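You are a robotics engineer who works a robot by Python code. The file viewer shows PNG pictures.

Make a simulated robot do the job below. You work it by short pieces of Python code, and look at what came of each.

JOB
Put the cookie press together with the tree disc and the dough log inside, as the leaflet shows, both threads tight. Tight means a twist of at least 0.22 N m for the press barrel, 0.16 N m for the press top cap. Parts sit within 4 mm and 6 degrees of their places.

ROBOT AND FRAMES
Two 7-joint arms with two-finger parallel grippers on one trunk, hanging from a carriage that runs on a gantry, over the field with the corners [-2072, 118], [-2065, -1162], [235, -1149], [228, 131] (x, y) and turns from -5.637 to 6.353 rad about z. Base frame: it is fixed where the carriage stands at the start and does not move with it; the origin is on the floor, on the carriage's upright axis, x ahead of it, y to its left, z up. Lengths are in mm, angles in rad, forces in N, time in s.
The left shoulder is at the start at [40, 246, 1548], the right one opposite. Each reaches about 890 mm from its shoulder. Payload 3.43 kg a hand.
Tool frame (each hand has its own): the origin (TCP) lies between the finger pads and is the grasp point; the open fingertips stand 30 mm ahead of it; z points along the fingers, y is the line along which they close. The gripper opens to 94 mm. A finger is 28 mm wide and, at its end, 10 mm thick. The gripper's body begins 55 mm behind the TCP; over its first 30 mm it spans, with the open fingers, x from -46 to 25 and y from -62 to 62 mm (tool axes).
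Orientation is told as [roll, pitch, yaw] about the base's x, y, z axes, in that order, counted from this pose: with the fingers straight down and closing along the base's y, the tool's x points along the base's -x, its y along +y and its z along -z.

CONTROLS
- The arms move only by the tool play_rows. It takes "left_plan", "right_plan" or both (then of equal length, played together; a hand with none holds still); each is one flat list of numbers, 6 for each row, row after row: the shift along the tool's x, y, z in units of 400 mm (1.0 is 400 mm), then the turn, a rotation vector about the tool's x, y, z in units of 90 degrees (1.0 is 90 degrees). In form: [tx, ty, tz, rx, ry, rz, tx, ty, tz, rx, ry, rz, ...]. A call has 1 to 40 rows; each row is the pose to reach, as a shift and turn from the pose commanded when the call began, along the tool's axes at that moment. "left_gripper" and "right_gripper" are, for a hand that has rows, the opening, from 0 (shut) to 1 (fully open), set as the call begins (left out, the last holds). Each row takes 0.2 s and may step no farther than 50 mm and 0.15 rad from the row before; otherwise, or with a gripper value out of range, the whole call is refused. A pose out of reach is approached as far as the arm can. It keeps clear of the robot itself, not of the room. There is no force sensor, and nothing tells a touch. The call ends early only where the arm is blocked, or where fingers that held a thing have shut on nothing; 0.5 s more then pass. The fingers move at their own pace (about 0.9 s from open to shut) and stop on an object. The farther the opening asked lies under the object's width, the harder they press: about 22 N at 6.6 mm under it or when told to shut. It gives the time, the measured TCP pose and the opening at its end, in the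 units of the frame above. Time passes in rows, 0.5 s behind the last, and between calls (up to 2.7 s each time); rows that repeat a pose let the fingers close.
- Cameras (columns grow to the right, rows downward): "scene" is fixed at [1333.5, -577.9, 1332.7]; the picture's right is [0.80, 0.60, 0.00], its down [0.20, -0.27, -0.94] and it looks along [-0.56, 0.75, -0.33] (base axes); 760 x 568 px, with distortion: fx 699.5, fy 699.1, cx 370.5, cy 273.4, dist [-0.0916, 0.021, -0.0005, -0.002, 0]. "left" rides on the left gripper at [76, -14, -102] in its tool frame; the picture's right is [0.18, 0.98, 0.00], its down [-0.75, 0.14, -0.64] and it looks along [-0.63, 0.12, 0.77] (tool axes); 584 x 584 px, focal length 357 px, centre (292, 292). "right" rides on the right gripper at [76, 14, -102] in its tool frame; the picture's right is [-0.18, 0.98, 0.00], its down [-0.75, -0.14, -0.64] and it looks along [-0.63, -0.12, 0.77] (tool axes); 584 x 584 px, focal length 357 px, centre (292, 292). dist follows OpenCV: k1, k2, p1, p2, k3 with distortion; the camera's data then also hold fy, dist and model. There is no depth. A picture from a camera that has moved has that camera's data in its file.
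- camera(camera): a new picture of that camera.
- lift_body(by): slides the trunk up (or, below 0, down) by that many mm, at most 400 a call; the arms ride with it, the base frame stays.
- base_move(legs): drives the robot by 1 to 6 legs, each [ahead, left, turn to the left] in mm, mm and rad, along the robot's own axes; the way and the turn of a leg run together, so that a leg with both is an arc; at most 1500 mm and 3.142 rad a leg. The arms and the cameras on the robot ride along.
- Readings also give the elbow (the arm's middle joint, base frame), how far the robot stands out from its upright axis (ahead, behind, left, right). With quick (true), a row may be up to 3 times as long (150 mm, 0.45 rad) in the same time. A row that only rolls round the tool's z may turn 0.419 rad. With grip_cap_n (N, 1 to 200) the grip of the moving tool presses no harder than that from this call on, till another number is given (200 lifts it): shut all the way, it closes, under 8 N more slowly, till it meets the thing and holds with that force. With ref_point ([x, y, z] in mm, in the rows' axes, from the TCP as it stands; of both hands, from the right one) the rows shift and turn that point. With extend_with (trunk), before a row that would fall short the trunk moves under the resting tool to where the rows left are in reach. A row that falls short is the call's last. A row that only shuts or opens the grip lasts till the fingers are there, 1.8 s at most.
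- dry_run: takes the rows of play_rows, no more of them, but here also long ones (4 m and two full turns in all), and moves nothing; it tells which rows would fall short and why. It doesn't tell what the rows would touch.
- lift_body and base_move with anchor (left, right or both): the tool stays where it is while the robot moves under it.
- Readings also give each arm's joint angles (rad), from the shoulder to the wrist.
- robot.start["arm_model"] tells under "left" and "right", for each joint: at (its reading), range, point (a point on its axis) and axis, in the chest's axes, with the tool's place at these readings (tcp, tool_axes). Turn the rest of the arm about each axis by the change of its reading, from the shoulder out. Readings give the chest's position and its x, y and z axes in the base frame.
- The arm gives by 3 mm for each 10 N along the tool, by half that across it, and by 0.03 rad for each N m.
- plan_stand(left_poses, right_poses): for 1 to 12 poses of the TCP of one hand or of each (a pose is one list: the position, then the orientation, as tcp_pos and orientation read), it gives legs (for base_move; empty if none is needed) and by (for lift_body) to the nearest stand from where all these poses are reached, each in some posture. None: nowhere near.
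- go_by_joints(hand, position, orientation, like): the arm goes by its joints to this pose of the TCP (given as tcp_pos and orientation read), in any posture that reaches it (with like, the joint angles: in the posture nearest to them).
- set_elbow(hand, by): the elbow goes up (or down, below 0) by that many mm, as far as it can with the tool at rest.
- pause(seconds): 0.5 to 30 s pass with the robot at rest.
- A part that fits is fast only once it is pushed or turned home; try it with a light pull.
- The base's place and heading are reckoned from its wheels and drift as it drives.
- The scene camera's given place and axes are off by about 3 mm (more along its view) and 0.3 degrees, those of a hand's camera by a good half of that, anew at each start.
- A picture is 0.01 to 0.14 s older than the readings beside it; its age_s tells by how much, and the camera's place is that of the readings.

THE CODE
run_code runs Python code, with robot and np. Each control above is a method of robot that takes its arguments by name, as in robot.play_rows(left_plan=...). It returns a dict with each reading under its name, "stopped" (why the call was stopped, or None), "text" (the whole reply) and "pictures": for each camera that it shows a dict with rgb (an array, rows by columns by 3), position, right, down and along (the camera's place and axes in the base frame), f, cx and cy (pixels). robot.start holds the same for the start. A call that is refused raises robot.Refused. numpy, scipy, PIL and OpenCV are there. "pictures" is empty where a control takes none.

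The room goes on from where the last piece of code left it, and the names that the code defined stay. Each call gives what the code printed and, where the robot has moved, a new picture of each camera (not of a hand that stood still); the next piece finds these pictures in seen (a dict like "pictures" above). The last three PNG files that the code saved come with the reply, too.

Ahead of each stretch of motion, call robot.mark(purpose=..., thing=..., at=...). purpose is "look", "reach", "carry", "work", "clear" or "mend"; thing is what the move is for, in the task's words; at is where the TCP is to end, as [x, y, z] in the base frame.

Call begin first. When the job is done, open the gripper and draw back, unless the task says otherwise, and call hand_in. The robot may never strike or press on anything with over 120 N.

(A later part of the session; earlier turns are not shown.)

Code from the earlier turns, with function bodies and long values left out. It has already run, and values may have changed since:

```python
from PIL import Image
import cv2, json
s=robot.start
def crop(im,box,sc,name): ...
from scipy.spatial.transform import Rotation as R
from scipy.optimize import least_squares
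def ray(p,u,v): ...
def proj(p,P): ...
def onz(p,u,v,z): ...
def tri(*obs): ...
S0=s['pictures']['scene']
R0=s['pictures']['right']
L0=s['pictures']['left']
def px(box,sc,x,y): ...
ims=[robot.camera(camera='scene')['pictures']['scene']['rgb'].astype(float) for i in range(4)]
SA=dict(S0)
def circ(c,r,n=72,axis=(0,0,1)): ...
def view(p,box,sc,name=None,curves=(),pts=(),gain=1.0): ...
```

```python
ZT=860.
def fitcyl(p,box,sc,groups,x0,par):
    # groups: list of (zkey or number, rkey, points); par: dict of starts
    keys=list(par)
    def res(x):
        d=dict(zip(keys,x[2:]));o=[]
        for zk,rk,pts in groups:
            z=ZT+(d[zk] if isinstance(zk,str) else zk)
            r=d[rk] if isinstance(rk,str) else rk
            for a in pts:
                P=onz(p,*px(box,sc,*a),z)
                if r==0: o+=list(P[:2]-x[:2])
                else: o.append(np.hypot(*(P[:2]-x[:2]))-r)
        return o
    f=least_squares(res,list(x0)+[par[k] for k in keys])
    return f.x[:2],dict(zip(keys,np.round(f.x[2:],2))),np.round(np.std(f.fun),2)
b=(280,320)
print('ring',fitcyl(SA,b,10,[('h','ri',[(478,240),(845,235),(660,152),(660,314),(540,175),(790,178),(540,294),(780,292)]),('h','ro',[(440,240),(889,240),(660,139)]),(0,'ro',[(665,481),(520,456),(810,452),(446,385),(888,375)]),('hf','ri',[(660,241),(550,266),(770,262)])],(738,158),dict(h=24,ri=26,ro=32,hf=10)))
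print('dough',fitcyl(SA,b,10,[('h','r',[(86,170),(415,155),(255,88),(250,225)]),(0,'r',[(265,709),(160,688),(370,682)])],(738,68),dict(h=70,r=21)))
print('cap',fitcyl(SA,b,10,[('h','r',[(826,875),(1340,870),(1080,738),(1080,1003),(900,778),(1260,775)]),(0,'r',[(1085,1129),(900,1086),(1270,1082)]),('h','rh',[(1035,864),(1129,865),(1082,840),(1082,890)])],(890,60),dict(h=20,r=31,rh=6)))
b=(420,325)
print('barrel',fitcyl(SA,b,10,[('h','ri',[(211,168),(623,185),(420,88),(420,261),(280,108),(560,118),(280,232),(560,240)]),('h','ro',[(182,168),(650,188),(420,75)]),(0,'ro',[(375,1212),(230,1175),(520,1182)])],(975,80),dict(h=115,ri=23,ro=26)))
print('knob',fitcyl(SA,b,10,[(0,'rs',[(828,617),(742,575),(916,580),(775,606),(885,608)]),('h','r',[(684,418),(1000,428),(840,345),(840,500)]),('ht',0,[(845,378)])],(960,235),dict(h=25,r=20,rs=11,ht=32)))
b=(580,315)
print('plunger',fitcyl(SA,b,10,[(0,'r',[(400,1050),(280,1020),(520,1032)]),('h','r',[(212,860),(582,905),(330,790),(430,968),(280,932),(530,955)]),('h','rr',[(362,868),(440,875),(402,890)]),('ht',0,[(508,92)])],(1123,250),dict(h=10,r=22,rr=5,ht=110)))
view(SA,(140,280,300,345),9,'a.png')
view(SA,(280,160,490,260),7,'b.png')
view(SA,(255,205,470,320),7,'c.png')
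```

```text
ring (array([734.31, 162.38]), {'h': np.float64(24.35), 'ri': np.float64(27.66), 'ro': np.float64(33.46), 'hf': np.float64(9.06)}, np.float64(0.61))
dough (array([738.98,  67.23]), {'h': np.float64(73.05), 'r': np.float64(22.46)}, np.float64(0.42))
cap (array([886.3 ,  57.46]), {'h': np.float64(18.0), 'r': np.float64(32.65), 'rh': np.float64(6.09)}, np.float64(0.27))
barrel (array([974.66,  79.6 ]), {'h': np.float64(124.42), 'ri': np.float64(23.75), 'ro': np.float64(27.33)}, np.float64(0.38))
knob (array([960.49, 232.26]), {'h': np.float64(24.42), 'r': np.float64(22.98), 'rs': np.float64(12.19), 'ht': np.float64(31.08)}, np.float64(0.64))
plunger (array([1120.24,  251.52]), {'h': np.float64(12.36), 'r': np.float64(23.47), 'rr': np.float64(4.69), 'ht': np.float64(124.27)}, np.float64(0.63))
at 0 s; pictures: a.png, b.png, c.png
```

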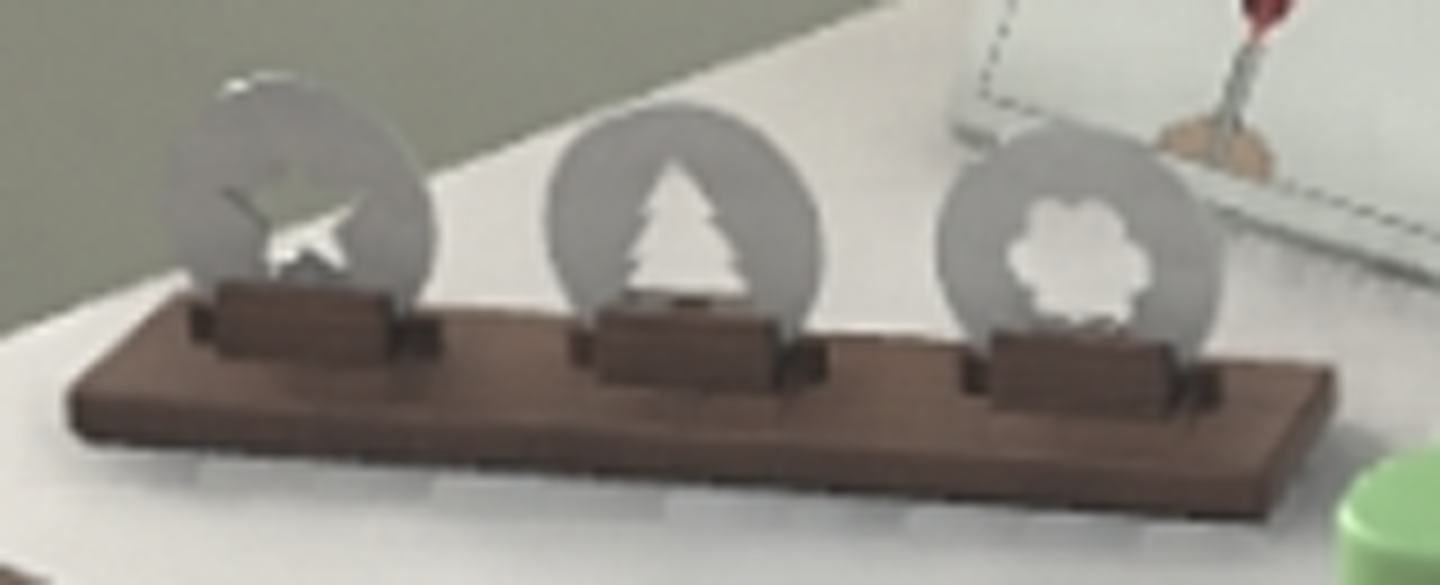

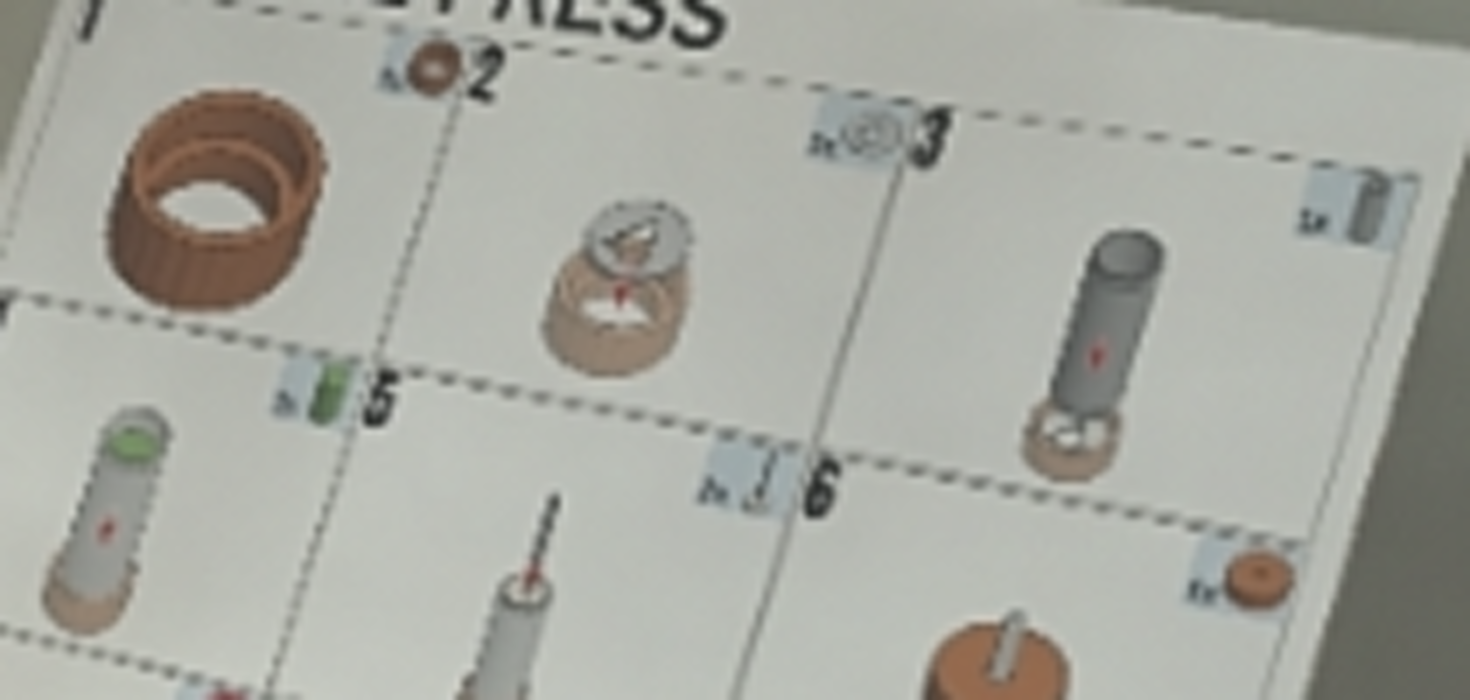

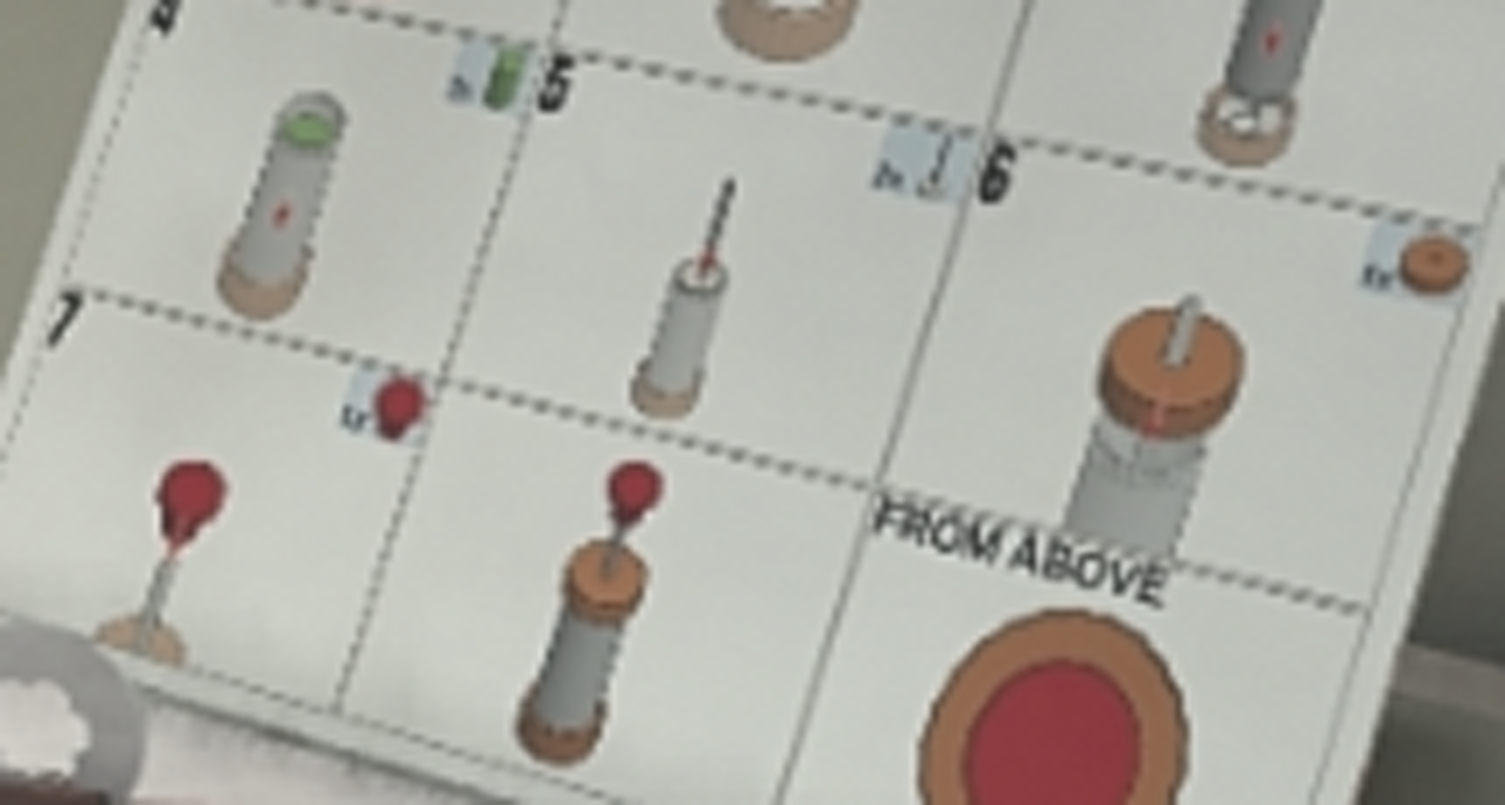

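```python
b=(140,280)
A=onz(SA,*px(b,9,72,438),ZT);B=onz(SA,*px(b,9,1268,522),ZT)
print(A,B,np.degrees(np.arctan2(*(B-A)[[1,0]])),np.linalg.norm(B-A))
ur=(B-A)/np.linalg.norm(B-A);nr=np.array([-ur[1],ur[0],0])
def onplane(p,u,v,P0,n):
    o,d=ray(p,u,v);return o+d*((P0-o)@n)/(d@n)
T=onplane(SA,*px(b,9,1268,472),A,nr);print('top',T)
C=onz(SA,*px(b,9,1335,367),T[2]);D=onz(SA,*px(b,9,178,295),T[2]);print(C,D,(C-A)@nr,(D-A)@nr)
w=((C-A)@nr+(D-A)@nr)/2
for n,pts in dict(star=[(160,200),(438,230),(270,72),(400,140),(420,295)],tree=[(545,215),(825,255),(675,100),(585,130),(780,155),(575,305),(805,325)],flower=[(937,245),(1222,265),(1075,123),(965,335),(1200,350),(1180,175)]).items():
    Q=np.array([onplane(SA,*px(b,9,*a),A+nr*w/2,nr) for a in pts]);q=np.c_[(Q-A)@ur,Q[:,2]]
    f=least_squares(lambda x:np.hypot(*(q-x[:2]).T)-x[2],[*q.mean(0),26]);print(n,f.x,A+nr*w/2+ur*f.x[0],f.fun)
for a in [(598,310),(778,320),(598,380),(778,390)]:
    Q=onplane(SA,*px(b,9,*a),A+nr*(w/2-6),nr);print((Q-A)@ur,Q[2])
for a in [(570,332),(828,345),(828,380)]:
    Q=onplane(SA,*px(b,9,*a),A+nr*(w/2),nr);print((Q-A)@ur,Q[2])
LA=onz(S0,*px((80,260),6,998,208),ZT);LB=onz(S0,*px((400,300),5,185,268),ZT);print(LA,LB)
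ul=(LB-LA)/np.linalg.norm(LB-LA)
print(onplane(S0,*px((235,130),5,298,62),LA,ul),onplane(S0,*px((235,130),5,1292,188),LB,ul))
```

```text
[403.43  47.23 860.  ] [605.73 154.59 860.  ] 27.954322472821858 229.02505018240683
top [606.13 154.81 869.81]
[583.36 196.52 869.81] [382.89  88.21 869.81] 47.520401127645215 45.81770254992349
star [ 38.23 898.29  27.33] [426.25  85.77 860.  ] [-0.14  0.3   0.33 -0.51  0.02]
tree [113.77 897.81  26.86] [492.98 121.18 860.  ] [ 0.01  0.05  0.37 -0.08 -0.4  -0.1   0.15]
flower [188.79 897.94  27.04] [559.25 156.35 860.  ] [-0.37 -0.09  0.16  0.32 -0.06  0.04]
98.3510877144479 885.1375700415012
133.00838785277145 885.485133569252
97.1503843286691 871.0820487844669
131.96478937829693 871.5079421578845
89.90998033804578 877.6627702271217
139.9415931490292 878.4670700302138
139.43786706131465 871.4432742526585
[420.66 255.65 860.  ] [836.77 256.06 860.  ]
[ 420.52  402.08 1124.72] [ 836.62  409.73 1123.53]
at 0 s; pictures: none, as the robot has not moved
```

```python
R0m=np.diag([-1.,1,-1])
def o2R(o): return R.from_euler('xyz',o).as_matrix()@R0m
def R2o(M): return R.from_matrix(M@R0m.T).as_euler('xyz')
def boxpts(P,M,xs,ys,zs,n=12):
    out=[]
    for a in np.linspace(0,1,n):
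        for i in (0,1):
            for j in (0,1):
                out+=[[xs[0]+a*(xs[1]-xs[0]),ys[i],zs[j]],[xs[i],ys[0]+a*(ys[1]-ys[0]),zs[j]],[xs[i],ys[j],zs[0]+a*(zs[1]-zs[0])]]
    return np.array(out)@M.T+P
cur=[];pts=[]
for h,cy in(('left',-14),('right',14)):
    P=np.array(s[h+'_tcp_pos']);M=o2R(s[h+'_orientation'])
    cur+=[boxpts(P,M,(-46,25),(-62,62),(-85,-55)),np.r_[boxpts(P,M,(-14,14),(47,57),(0,30),6),boxpts(P,M,(-14,14),(-57,-47),(0,30),6)]]
    pts+=[P,P+M@[76,cy,-102],P+M@[0,0,-190]]
view(SA,(0,0,210,240),6,'a.png',cur,pts,gain=1.5)
view(SA,(0,0,210,240),6,'b.png',gain=1.8)
```

```text
at 0 s; pictures: a.png, b.png
```

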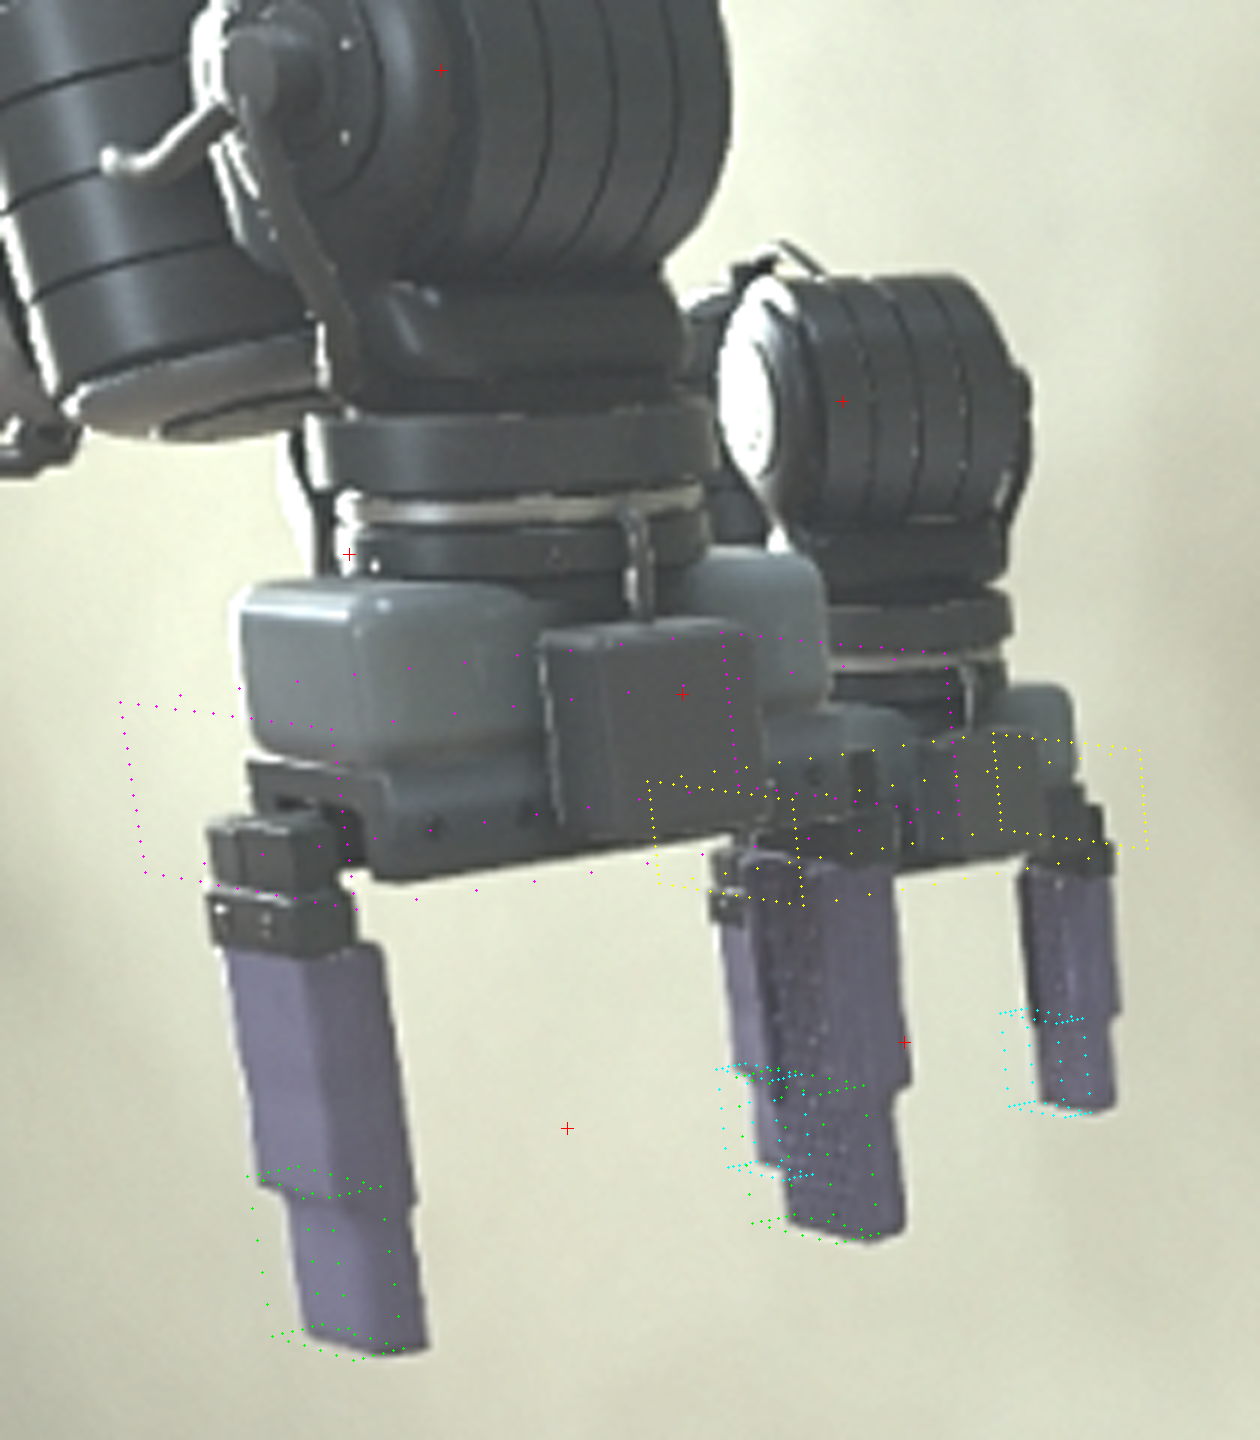

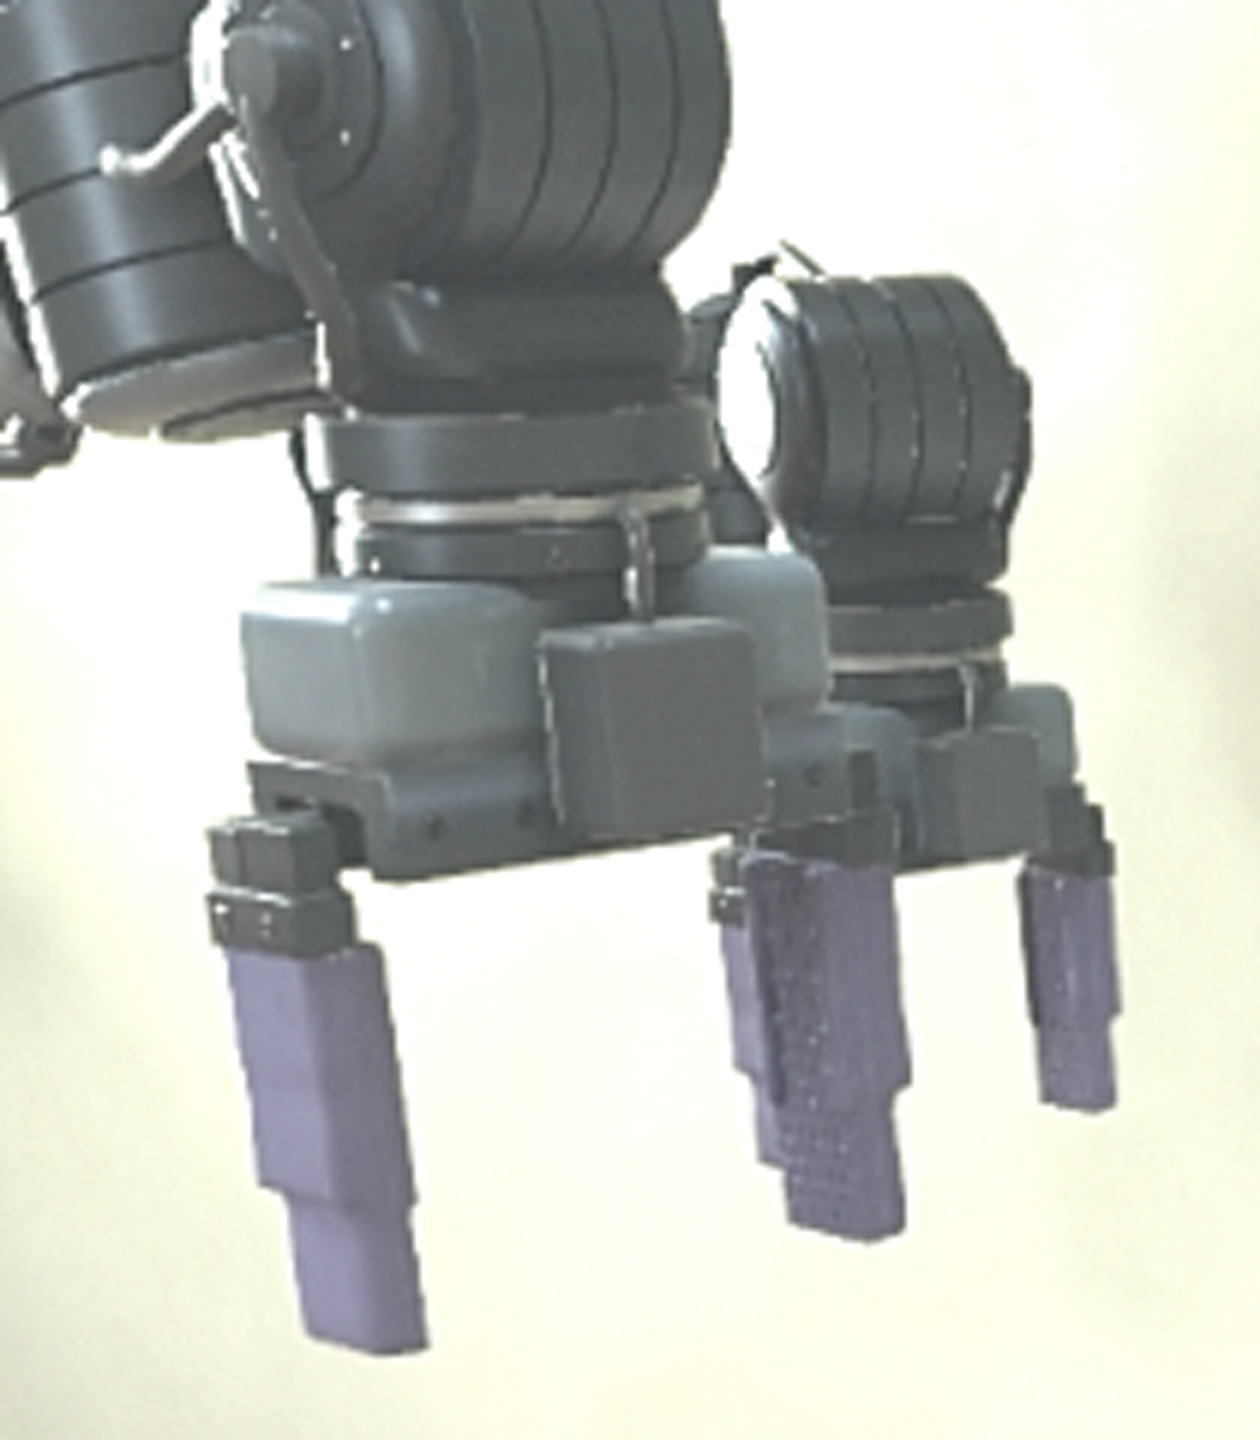

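```python
AM=s['arm_model']
def rot(a,t):
    K=np.array([[0,-a[2],a[1]],[a[2],0,-a[0]],[-a[1],a[0],0]]);return np.eye(3)+np.sin(t)*K+(1-np.cos(t))*K@K
AMn={h:dict(at=np.array(m['at']),ax=np.array(m['axis'])/np.linalg.norm(m['axis'],axis=1)[:,None],pt=np.array(m['point']),tcp=np.array(m['tcp']),M=np.array(m['tool_axes']).T,rg=np.array(m['range'])) for h,m in AM.items()}
def fk(h,q,st):
    m=AMn[h];Rm=rot([0,0,1],st[2]);t=np.array([st[0],st[1],st[3]],float);P=[];A=[]
    for i in range(7):
        p=Rm@m['pt'][i]+t;P.append(p);A.append(Rm@m['ax'][i])
        Rm=Rm@rot(m['ax'][i],q[i]-m['at'][i]);t=p-Rm@m['pt'][i]
    return Rm@m['tcp']+t,Rm@m['M'],np.array(P),np.array(A)
def ik(h,P,M,st,q0,mar=0.06,it=80):
    q=np.array(q0,float);rg=AMn[h]['rg'];lo=rg[:,0]+mar;hi=rg[:,1]-mar
    for k in range(it):
        p,m,Ps,As=fk(h,q,st)
        e=np.r_[(P-p)/300,R.from_matrix(M@m.T).as_rotvec()]
        if np.linalg.norm(e)<1e-3:break
        J=np.r_[np.cross(As,p-Ps).T/300,As.T]
        for _ in range(3):
            dq=J.T@np.linalg.solve(J@J.T+2e-3*np.eye(6),e)
            bad=((q<=lo+1e-6)&(dq<0))|((q>=hi-1e-6)&(dq>0))
            if not bad.any():break
            J[:,bad]=0
        dq*=min(1,.3/max(abs(dq).max(),1e-9));q=np.clip(q+dq,lo,hi)
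    return q,np.linalg.norm(e)
def tool(head,pitch,camup=False):
    # fingers point to heading head (deg), pitch deg below level; camera under/behind unless camup
    h=np.radians(head);a=np.radians(pitch)
    z=np.array([np.cos(h)*np.cos(a),np.sin(h)*np.cos(a),-np.sin(a)]);y=np.array([-np.sin(h),np.cos(h),0])
    if camup:y=-y
    return np.c_[np.cross(y,z),y,z]
def at(Pc,M,zc=0,xc=0): return np.array(Pc,float)-M@[xc,0,zc],M
poses={
 'disc':('right',*at((493,121,897),tool(118,30),25)),
 'discput':('right',*at((734,162,892),tool(118,120),25)),
 'barrel':('right',*at((975,80,980),tool(40,90))),
 'barrelput':('right',*at((734,162,1012),tool(40,90))),
 'dough':('right',*at((739,67,945),tool(60,90))),
 'doughput':('right',*at((734,162,1088),tool(60,90))),
 'plunger':('right',*at((1120,252,970),tool(33,40),18)),
 'plungerput':('right',*at((734,162,1116),tool(45,40),18)),
 'cap':('right',*at((886,57,893),tool(40,90))),
 'capput':('right',*at((734,162,1108),tool(40,90))),
 'knob':('right',*at((960,232,903),tool(40,90))),
 'knobput':('right',*at((734,162,1118),tool(40,90))),
 'holdup':('left',*at((734,162,878),tool(-17,26,True),21)),
 'holddown':('left',*at((734,162,880),tool(-15,33),21)),
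}
rng=np.random.default_rng(0)
def best(h,P,M,st,n=6):
    out=None
    for k in range(n):
        q0=np.array([.6,.1,0,1.1,0,-1.2,[0,2.6,-2.6][k%3]])+(k>2)*rng.normal(0,.3,7)
        q,e=ik(h,P,M,st,q0)
        if e<2e-3:return q
    return None
import time
for hd,y in((40,-20),(45,-40),(50,-20),(50,-70),(55,-40),(60,-60)):
    print(hd,y)
    for n,(h,P,M) in poses.items():
        print('  ',n.ljust(11),''.join('#' if best(h,P,M,(226,y,np.radians(hd),z),3) is not None else '.' for z in range(1240,1550,30)),end=';')
    print()
```

```text
40 -20
   disc        ###########;   discput     .....######;   barrel      ..#######..;   barrelput   ......#####;   dough       .....######;   doughput    .........##;   plunger     ###........;   plungerput  ###########;   cap         .##########;   capput      ..........#;   knob        #..........;   knobput     ..........#;   holdup      #########..;   holddown    ##########.;
45 -40
   disc        ###########;   discput     ......#####;   barrel      ..########.;   barrelput   ......#####;   dough       .....######;   doughput    .........##;   plunger     ####.......;   plungerput  ###########;   cap         ..#########;   capput      ..........#;   knob        ##.........;   knobput     ..........#;   holdup      #########..;   holddown    #########..;
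50 -20
   disc        ###########;   discput     ......#####;   barrel      ...########;   barrelput   .......####;   dough       .....######;   doughput    .........##;   plunger     ######.....;   plungerput  ....#######;   cap         ..#########;   capput      ..........#;   knob        #####......;   knobput     ..........#;   holdup      ########...;   holddown    #########..;
50 -70
   disc        ###########;   discput     ......#####;   barrel      ..########.;   barrelput   ......#####;   dough       .....######;   doughput    .........##;   plunger     ####.......;   plungerput  ###########;   cap         ..#########;   capput      ..........#;   knob        ##.........;   knobput     ..........#;   holdup      ########...;   holddown    #########..;
55 -40
   disc        ###########;   discput     ......#####;   barrel      ...########;   barrelput   .......####;   dough       .....######;   doughput    .........##;   plunger     #######....;   plungerput  .....######;   cap         ..#########;   capput      ..........#;   knob        ######.....;   knobput     ..........#;   holdup      #######....;   holddown    ########...;
60 -60
   disc        .##########;   discput     ......#####;   barrel      ...########;   barrelput   .......####;   dough       .....######;   doughput    .........##;   plunger     #######....;   plungerput  .....######;   cap         ..#########;   capput      ..........#;   knob        ######.....;   knobput     ..........#;   holdup      ######.....;   holddown    #######....;
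at 0 s; pictures: none, as the robot has not moved
```

```python
view(R0,(60,205,220,375),7,'a.png',gain=1.6)
view(R0,(395,165,560,335),7,'b.png',gain=1.6)
for h,p in(('right',R0),('left',L0)):
    P=np.array(s[h+'_tcp_pos']);M=o2R(s[h+'_orientation'])
    with np.printoptions(precision=4): print(h,M.T@(p['position']-P),M.T@p['right'],M.T@p['down'],M.T@p['along'])
def pl(P,M): return [float(x) for x in np.r_[P,R2o(M)]]
print(robot.plan_stand(right_poses=[pl(*poses[k][1:]) for k in('disc','discput','barrel','barrelput','dough','cap')],left_poses=[pl(*poses['holdup'][1:])])['text'])
```

```text
right [  76.2881   15.0792 -103.0087] [-0.1861  0.9825  0.0009] [-0.7517 -0.1417 -0.6441] [-0.6326 -0.1206  0.7649]
left [  75.382   -13.6755 -104.3754] [0.186  0.9825 0.0021] [-0.7542  0.1441 -0.6406] [-0.6297  0.1175  0.7678]
legs: [[227.9, 74.1, 0.0], [0.0, 0.0, 0.524]]
by: -300.0
at 0 s; pictures: scene, a.png, b.png
```

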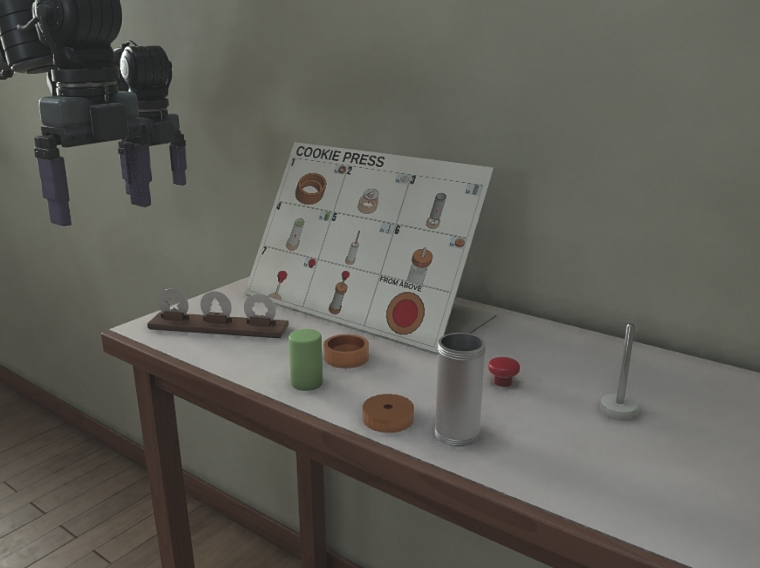

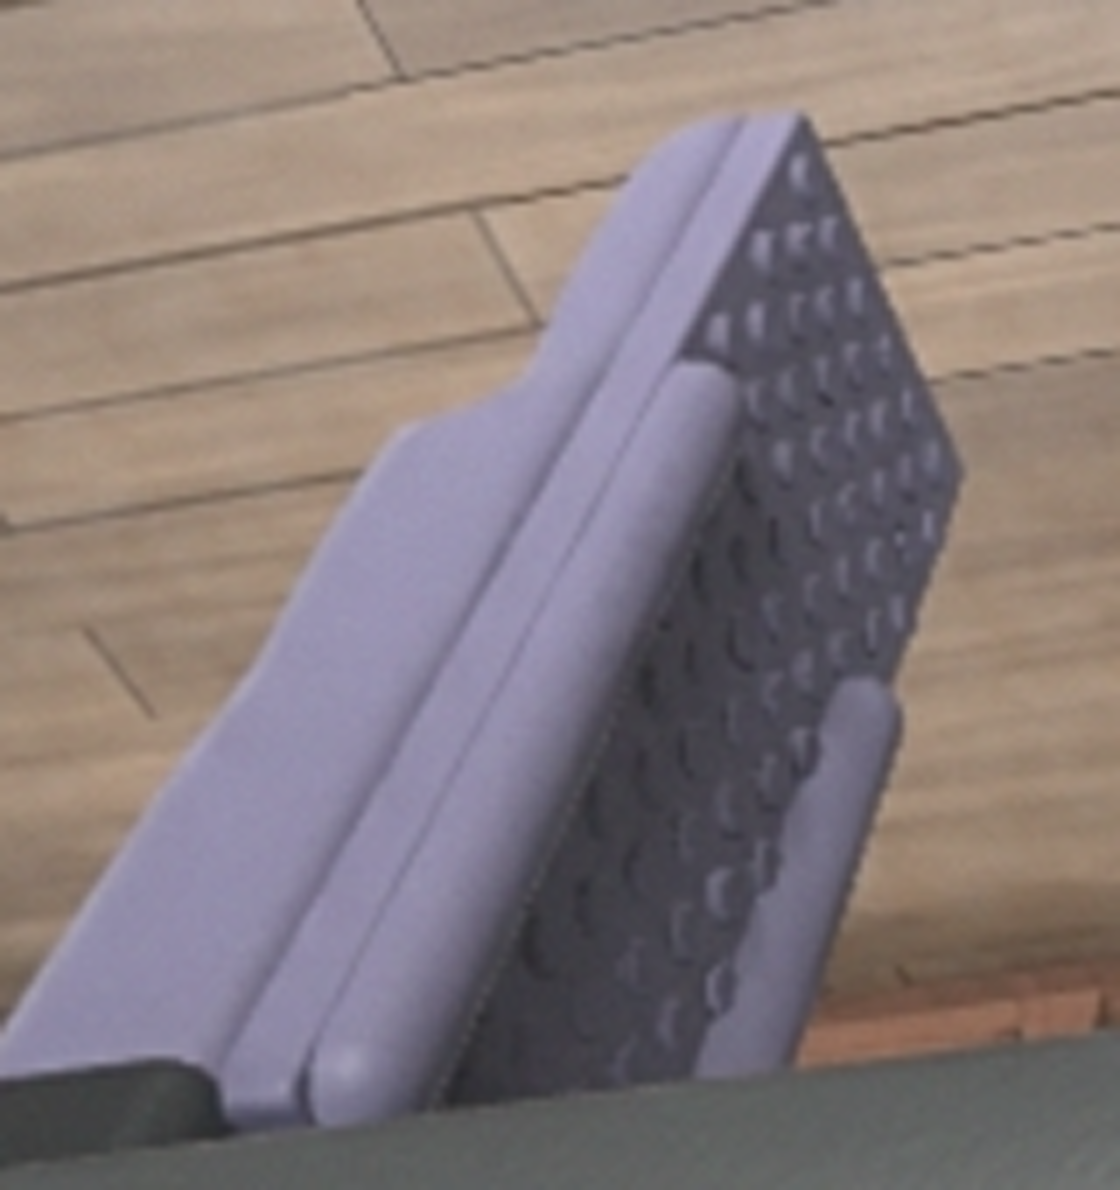

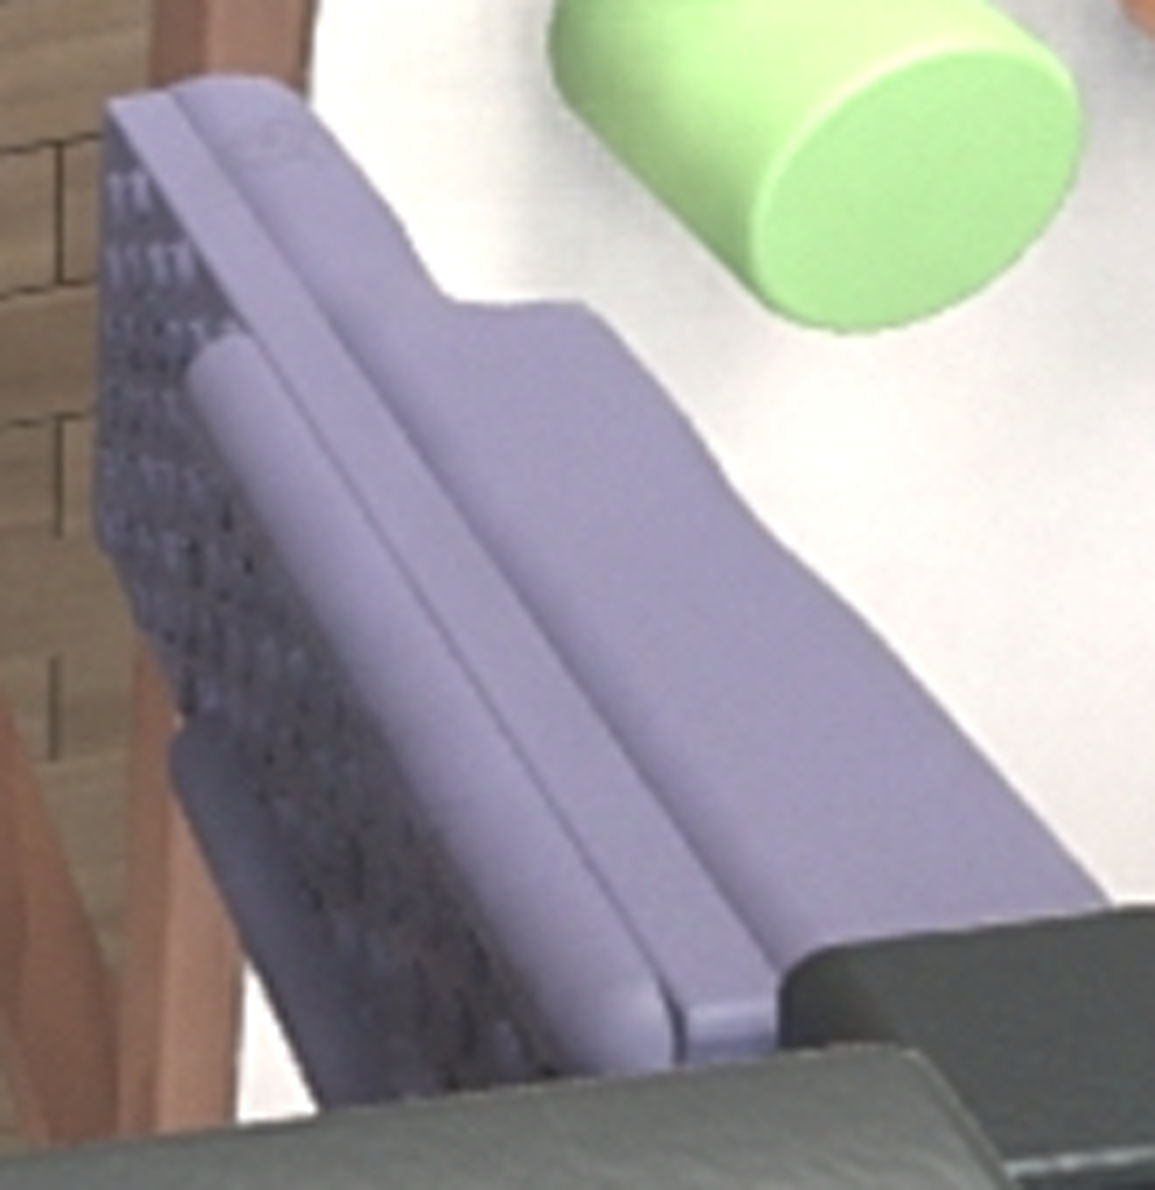

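```python
def toolcam(h,p,P,M):
    return dict(p,position=M.T@(p['position']-P),right=M.T@p['right'],down=M.T@p['down'],along=M.T@p['along'])
TC=toolcam('right',R0,np.array(s['right_tcp_pos']),o2R(s['right_orientation']))
for pos in (TC['position'],np.array([76,14,-102.])):
  T_=dict(TC,position=pos)
  for b,y,pts in(((60,205),-47,[(802,113),(965,470),(672,360),(310,1065),(893,690)]),((395,165),47,[(107,101),(98,545),(252,335),(680,1005),(185,715)])):
    print([onplane(T_,*px(b,7,*a),np.array([0,y,0.]),np.array([0,1.,0])) for a in pts])
print([onplane(T_,*px((60,205),7,*a),np.array([14,0,0.]),np.array([1.,0,0])) for a in [(802,113),(738,390),(745,115),(690,125),(525,378),(400,428)]])

from scipy.spatial.transform import RotationSpline
from scipy.interpolate import CubicSpline, PchipInterpolator
cmd={h:(np.array(s[h+'_tcp_pos']),R0m.copy()) for h in('left','right')}
last=s
def meas(h,r=None):
    r=r or last;return np.array(r[h+'_tcp_pos']),o2R(r[h+'_orientation'])
def lerp(a,b,t):
    return a[0]+(b[0]-a[0])*t, R.from_rotvec(t*R.from_matrix(b[1]@a[1].T).as_rotvec()).as_matrix()@a[1]
def plen(a,b,ds,da):
    return max(np.linalg.norm(b[0]-a[0])/ds,R.from_matrix(b[1]@a[1].T).magnitude()/da)
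def dense(wps,blend=35):
    wps=[(np.array(p,float),m) for p,m in wps];out=[wps[0]];cur=wps[0]
    for i in range(1,len(wps)):
        if i<len(wps)-1:
            bl=blend[i-1] if np.ndim(blend) else blend
            l0=plen(wps[i-1],wps[i],1,.004);l1=plen(wps[i],wps[i+1],1,.004)
            a=lerp(wps[i],wps[i-1],min(.5,bl/max(l0,1e-6)));b=lerp(wps[i],wps[i+1],min(.5,bl/max(l1,1e-6)))
            out+=[lerp(cur,a,t) for t in np.linspace(0,1,25)[1:]]
            out+=[lerp(lerp(a,wps[i],t),lerp(wps[i],b,t),t) for t in np.linspace(0,1,15)[1:]];cur=b
        else: out+=[lerp(cur,wps[i],t) for t in np.linspace(0,1,25)[1:]]
    return out
def sample(D,ds,da,n=None):
    L=np.r_[0,np.cumsum([plen(D[i],D[i+1],ds,da)+1e-9 for i in range(len(D)-1)])]
    def prof(n): return np.minimum(1,np.minimum(np.arange(n)+1,n-np.arange(n))/3)
    if n is None:
        n=2
        while prof(n).sum()<L[-1]:n+=1
    u=np.cumsum(prof(n));u=u/u[-1]*L[-1];out=[]
    for x in u:
        i=min(np.searchsorted(L,x,'right')-1,len(D)-2);out.append(lerp(D[i],D[i+1],(x-L[i])/(L[i+1]-L[i])))
    return out
def path(h,wps,ds=35,da=.12,blend=35,n=None): return sample(dense([cmd[h]]+list(wps),blend),ds,da,n)
def rows(h,ps):
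    P0,M0=cmd[h];o=[]
    for P,M in ps: o+=list(M0.T@(P-P0)/400)+list(R.from_matrix(M0.T@M).as_rotvec()/(np.pi/2))
    return [float(x) for x in o]
def report(r,hs=('left','right')):
    print('t',r['clock'],'stopped',r['stopped'],'chest',r.get('chest position'))
    for h in hs:
        P,M=meas(h,r)
        with np.printoptions(precision=3): print(h,P,'err',np.round(P-cmd[h][0],1),R.from_matrix(M@cmd[h][1].T).as_rotvec(),'grip',r[h+'_grip_width'],'q',r[h+'_joint angles'],'elbow',r[h+'_elbow'])
def dry(left=None,right=None):
    kw={h+'_plan':rows(h,p) for h,p in(('left',left),('right',right)) if p is not None}
    print(len(left or right),'rows:',robot.dry_run(**kw)['text'])
log=[]
def play(left=None,right=None,lg=None,rg=None,**kw):
    global last
    hs=[]
    for h,p,g in(('left',left,lg),('right',right,rg)):
        if p is not None:
            kw[h+'_plan']=rows(h,p);hs.append(h)
            if g is not None: kw[h+'_gripper']=float(min(1,g/94))
    r=robot.play_rows(**kw);last=r
    for h,p in(('left',left),('right',right)):
        if p is not None: cmd[h]=p[-1]
    log.append((dict(cmd),r))
    report(r,hs)
    if r['stopped'] or 'short' in r['text']: print(r['text']);raise RuntimeError('stopped')
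    return r
def cam(c): return robot.camera(camera=c)['pictures'][c]
p1=path('right',[((590,-70,1085),tool(45,88))])
dry(right=p1)
# anchored drive check
th=np.radians(42);Mx=np.array([[np.sin(th),-(1-np.cos(th))],[1-np.cos(th),np.sin(th)]])/th
v=np.linalg.solve(Mx,[222,15]);print(v)
q=np.array(s['right_joint angles'])
for t in np.linspace(1e-3,1,8):
    a=th*t;xy=np.array([[np.sin(a),-(1-np.cos(a))],[1-np.cos(a),np.sin(a)]])/th@v
    q,e=ik('right',*p1[-1],(*xy,a,1547),q);print(xy,q,round(e,4),fk('right',q,(*xy,a,1547))[2][3])
ST=(222,15,th,1547)
for P,M in sample(dense([p1[-1],(np.array([535,45,1000.]),tool(118,58)),at((493,121,897),tool(118,31),90),at((493,121,897),tool(118,31),25),at((493,121,960),tool(118,31),25),at((734,162,960),tool(118,121),25),at((734,162,892),tool(118,121),25)]),60,.25):
    q,e=ik('right',P,M,ST,q);print(P,q,round(e,4),fk('right',q,ST)[2][3])
```

```text
[array([ 13.59, -47.  ,  30.04]), array([-13.69, -47.  ,  30.37]), array([ 13.74, -47.  ,   3.84]), array([ 13.6 , -47.  , -42.49]), array([-13.95, -47.  ,   8.7 ])]
[array([17.78, 47.  , 21.33]), array([-9.14, 47.  , 20.96]), array([17.67, 47.  , -3.85]), array([ 18.11,  47.  , -47.44]), array([-8.08, 47.  ,  2.79])]
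[array([ 14.39, -47.  ,  28.73]), array([-12.42, -47.  ,  29.06]), array([ 14.54, -47.  ,   2.99]), array([ 14.41, -47.  , -42.54]), array([-12.67, -47.  ,   7.77])]
[array([15.52, 47.  , 26.54]), array([-12.31,  47.  ,  26.16]), array([15.4 , 47.  ,  0.52]), array([ 15.86,  47.  , -44.55]), array([-11.22,  47.  ,   7.37])]
[array([ 14.  , -47.39,  29.56]), array([ 14. , -42.8,  -0. ]), array([ 14.  , -51.27,  30.63]), array([ 14.  , -54.75,  30.59]), array([ 14.  , -55.84,   4.52]), array([ 14.  , -61.65,   1.62])]
9 rows: every row is in reach
[217.47 -67.05]
[ 0.22 -0.07] [ 0.56 -0.16 -0.19  1.06 -0.3  -1.61 -0.24] 0.0001 [ 243.14 -186.11 1280.49]
[31.7  -7.97] [ 0.38 -0.12 -0.12  1.34 -0.31 -1.71 -0.21] 0.0004 [ 245.7  -189.71 1246.54]
[ 63.84 -12.55] [ 0.22 -0.09 -0.05  1.57 -0.31 -1.77 -0.2 ] 0.0004 [ 248.87 -191.49 1224.61]
[ 96.28 -13.74] [ 0.06 -0.09  0.03  1.77 -0.3  -1.81 -0.2 ] 0.0003 [ 251.27 -192.67 1211.96]
[128.67 -11.54] [-0.1  -0.1   0.11  1.95 -0.29 -1.82 -0.21] 0.0003 [ 251.98 -193.39 1208.1 ]
[160.65  -5.97] [-0.26 -0.14  0.2   2.1  -0.27 -1.8  -0.23] 0.0003 [ 250.27 -192.67 1213.74]
[191.87   2.91] [-0.42 -0.21  0.29  2.24 -0.24 -1.75 -0.27] 0.0005 [ 245.5  -187.68 1230.33]
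[222.  15.] [-0.58 -0.33  0.39  2.35 -0.21 -1.67 -0.35] 0.0 [ 237.43 -170.82 1259.23]
[ 586.7   -63.11 1079.91] [-0.59 -0.34  0.37  2.34 -0.12 -1.64 -0.5 ] 0.0003 [ 232.1  -168.79 1262.4 ]
[ 580.11  -49.33 1069.72] [-0.61 -0.34  0.27  2.32  0.23 -1.58 -0.93] 0.0007 [ 227.83 -168.95 1265.23]
[ 570.23  -28.66 1054.44] [-0.52 -0.34  0.16  2.25  0.96 -1.58 -1.78] 0.0004 [ 244.75 -149.4  1253.41]
[ 560.34   -7.99 1039.16] [-0.41 -0.34  0.17  2.14  1.41 -1.65 -2.44] 0.0053 [ 270.14 -126.86 1240.19]
[ 550.46   12.68 1023.89] [-0.36 -0.34  0.19  2.06  1.41 -1.74 -2.67] 0.0367 [ 280.69 -118.19 1235.9 ]
[ 540.57   33.35 1008.6 ] [-0.31 -0.34  0.21  1.96  1.41 -1.83 -2.92] 0.0533 [ 292.51 -108.41 1231.87]
[533.27  47.36 983.07] [-0.27 -0.34  0.2   1.88  1.41 -1.93 -2.94] 0.1809 [ 301.54  -99.76 1229.48]
[529.63  52.65 952.8 ] [-0.2  -0.34  0.22  1.76  1.41 -1.95 -2.94] 0.3794 [ 318.57  -85.38 1225.99]
[507.97  92.85 920.95] [-0.13 -0.34  0.21  1.62  1.41 -1.95 -2.94] 0.4765 [ 335.2   -69.79 1224.44]
[513.3  105.32 970.7 ] [-0.18 -0.34  0.14  1.75  1.41 -1.95 -2.94] 0.3482 [ 322.54  -78.53 1226.07]
[548.39 116.45 974.6 ] [-0.12 -0.34  0.19  1.71  1.41 -1.92 -2.94] 0.1748 [ 338.89  -65.77 1224.45]
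[583.48 127.57 975.93] [-0.04 -0.34  0.17  1.64  1.41 -1.7  -2.94] 0.0985 [ 357.83  -48.01 1225.09]
[618.57 138.69 977.27] [-0.06 -0.34  0.07  1.62  1.02 -1.44 -2.45] 0.0005 [ 350.28  -50.91 1225.73]
[653.66 149.82 978.6 ] [ 0.09 -0.09 -0.3   1.42  1.29 -1.49 -2.31] 0.0001 [ 435.12  -71.19 1214.58]
[688.75 160.94 979.94] [ 0.32  0.04 -0.64  1.14  1.4  -1.61 -2.14] 0.0002 [ 508.95  -50.8  1232.32]
[723.56 171.97 971.56] [ 0.49 -0.05 -0.73  0.75  1.28 -1.53 -1.98] 0.0001 [ 525.23    7.59 1261.03]
[727.96 173.37 933.04] [ 0.52 -0.13 -0.57  0.54  1.01 -1.33 -1.75] 0.0001 [ 515.38   30.64 1270.53]
[727.96 173.37 913.43] [ 0.55 -0.16 -0.52  0.43  0.87 -1.25 -1.63] 0.0006 [ 516.64   40.78 1277.56]
at 0 s; pictures: scene
```

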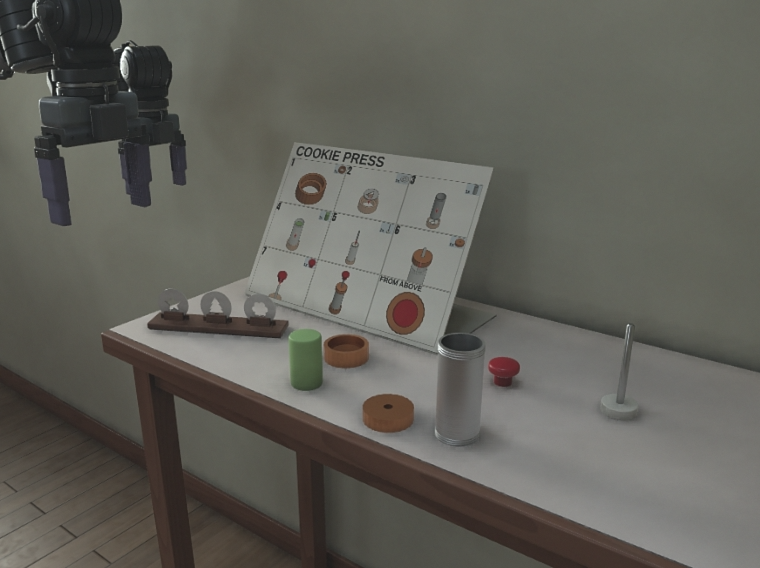

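```python
p1=path('right',[((600,-50,1090),tool(45,70))])
t=robot.dry_run(right_plan=rows('right',p1))['text'];print(t)
assert 'every row' in t
robot.mark(purpose='reach',thing='tree disc',at=[503,102,910])
play(right=p1,rg=64)
r=robot.base_move(legs=[[float(v[0]),float(v[1]),float(th)]],anchor='right');last=r
print(r['text'])
```

```text
every row is in reach
t 2.5 stopped None chest [0.2, 1.1, 1547.5]
right [ 600.1  -49.2 1089.2] err [ 0.1  0.8 -0.8] [ 0.003 -0.002 -0.001] grip 63.9 q [0.422, -0.195, -0.08, 1.232, -0.361, -1.381, -0.288] elbow [205.0, -177.7, 1256.6]
clock: 5.7
left_tcp_pos: [286.1, 241.8, 1081.6]
left_orientation: [0.0, -0.001, 0.297]
left_grip_width: 93.8
left_joint angles: [-0.469, 0.152, -0.262, 2.25, 0.068, -1.759, 0.234]
left_elbow: [-73.5, 235.6, 1233.0]
right_tcp_pos: [600.8, -49.2, 1089.6]
right_orientation: [0.0, -0.35, 0.785]
right_grip_width: 63.9
right_joint angles: [-0.01, -0.19, 0.133, 1.833, -0.4, -1.513, -0.253]
right_elbow: [210.3, -172.3, 1217.9]
trunk travel left (down, up): [-781.0, 0.0]
robot x, y, heading: [89.8, -13.5, 0.301]
stands out: [517.0, 156.0, 352.0, 313.0]
chest position: [90.5, -13.5, 1547.7]
chest axes: [[0.9563, 0.2924, 0.0], [-0.2924, 0.9563, 0.0], [0.0, 0.0, 1.0]]
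cut short: leg 1
at 6 s; pictures: scene, right, left
```

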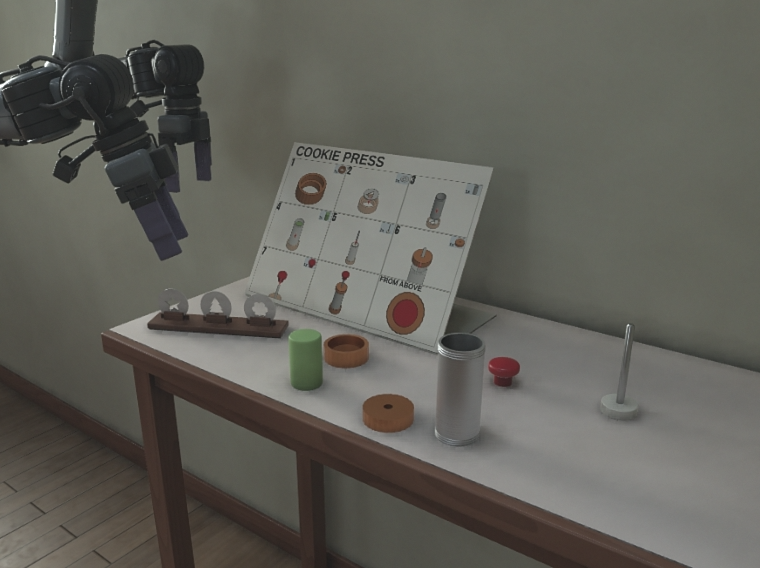

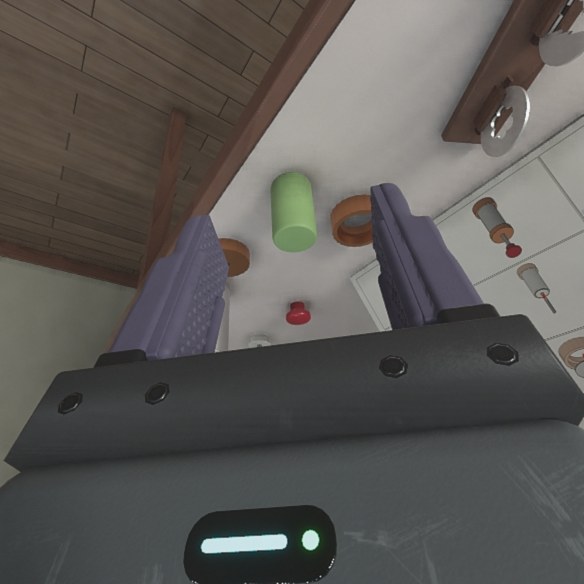

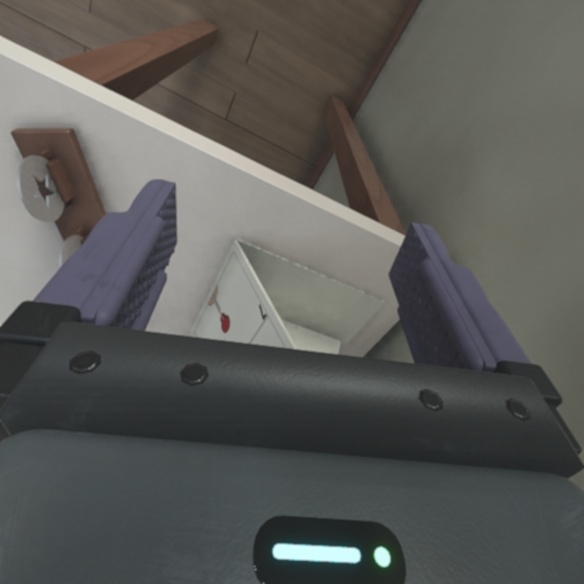

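```python
V1=dict(seen);r1=r
print(r['stopped'],r.keys())
def leg_to(x,y,hd):
    c=last['chest position'];h0=np.arctan2(last['chest axes'][0][1],last['chest axes'][0][0]);th=hd-h0
    d=rot([0,0,1],-h0)[:2,:2]@(np.array([x,y])-c[:2])
    Mx=np.array([[np.sin(th),-(1-np.cos(th))],[1-np.cos(th),np.sin(th)]])/th
    return [float(a) for a in np.r_[np.linalg.solve(Mx,d),th]]
lg_=leg_to(222,15,np.radians(42));print(lg_)
r=robot.base_move(legs=[lg_],anchor='right');last=r
print(r['text'])
P,M=meas('right',r1)
view(V1['scene'],(20,30,240,270),6,'a.png',pts=[P,P+M@[76,14,-102],P+M@[0,0,-190],P+M@[100,14,-102],P+M@[100,14,-130]],gain=2.2)
```

```text
None dict_keys(['stopped', 'text', 'clock', 'left_tcp_pos', 'left_orientation', 'left_grip_width', 'left_joint angles', 'left_elbow', 'right_tcp_pos', 'right_orientation', 'right_grip_width', 'right_joint angles', 'right_elbow', 'trunk travel left (down, up)', 'robot x, y, heading', 'stands out', 'chest position', 'chest axes', 'cut short', 'pictures'])
[129.51007210647674, -40.269031637697495, 0.4363038636873136]
clock: 6.8
left_tcp_pos: [286.0, 248.9, 1081.7]
left_orientation: [0.0, 0.0, 0.334]
left_grip_width: 93.8
left_joint angles: [-0.469, 0.15, -0.262, 2.25, 0.068, -1.759, 0.234]
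left_elbow: [-71.1, 231.3, 1234.6]
right_tcp_pos: [601.0, -49.0, 1089.5]
right_orientation: [0.0, -0.35, 0.785]
right_grip_width: 63.9
right_joint angles: [-0.065, -0.202, 0.164, 1.897, -0.401, -1.513, -0.255]
right_elbow: [209.2, -169.5, 1216.0]
trunk travel left (down, up): [-781.0, 0.0]
robot x, y, heading: [97.7, -15.7, 0.334]
stands out: [498.0, 157.0, 352.0, 314.0]
chest position: [102.2, -13.4, 1547.6]
chest axes: [[0.9444, 0.3288, 0.0], [-0.3288, 0.9444, -0.0001], [0.0, 0.0001, 1.0]]
cut short: leg 1
at 7 s; pictures: scene, left, a.png
```

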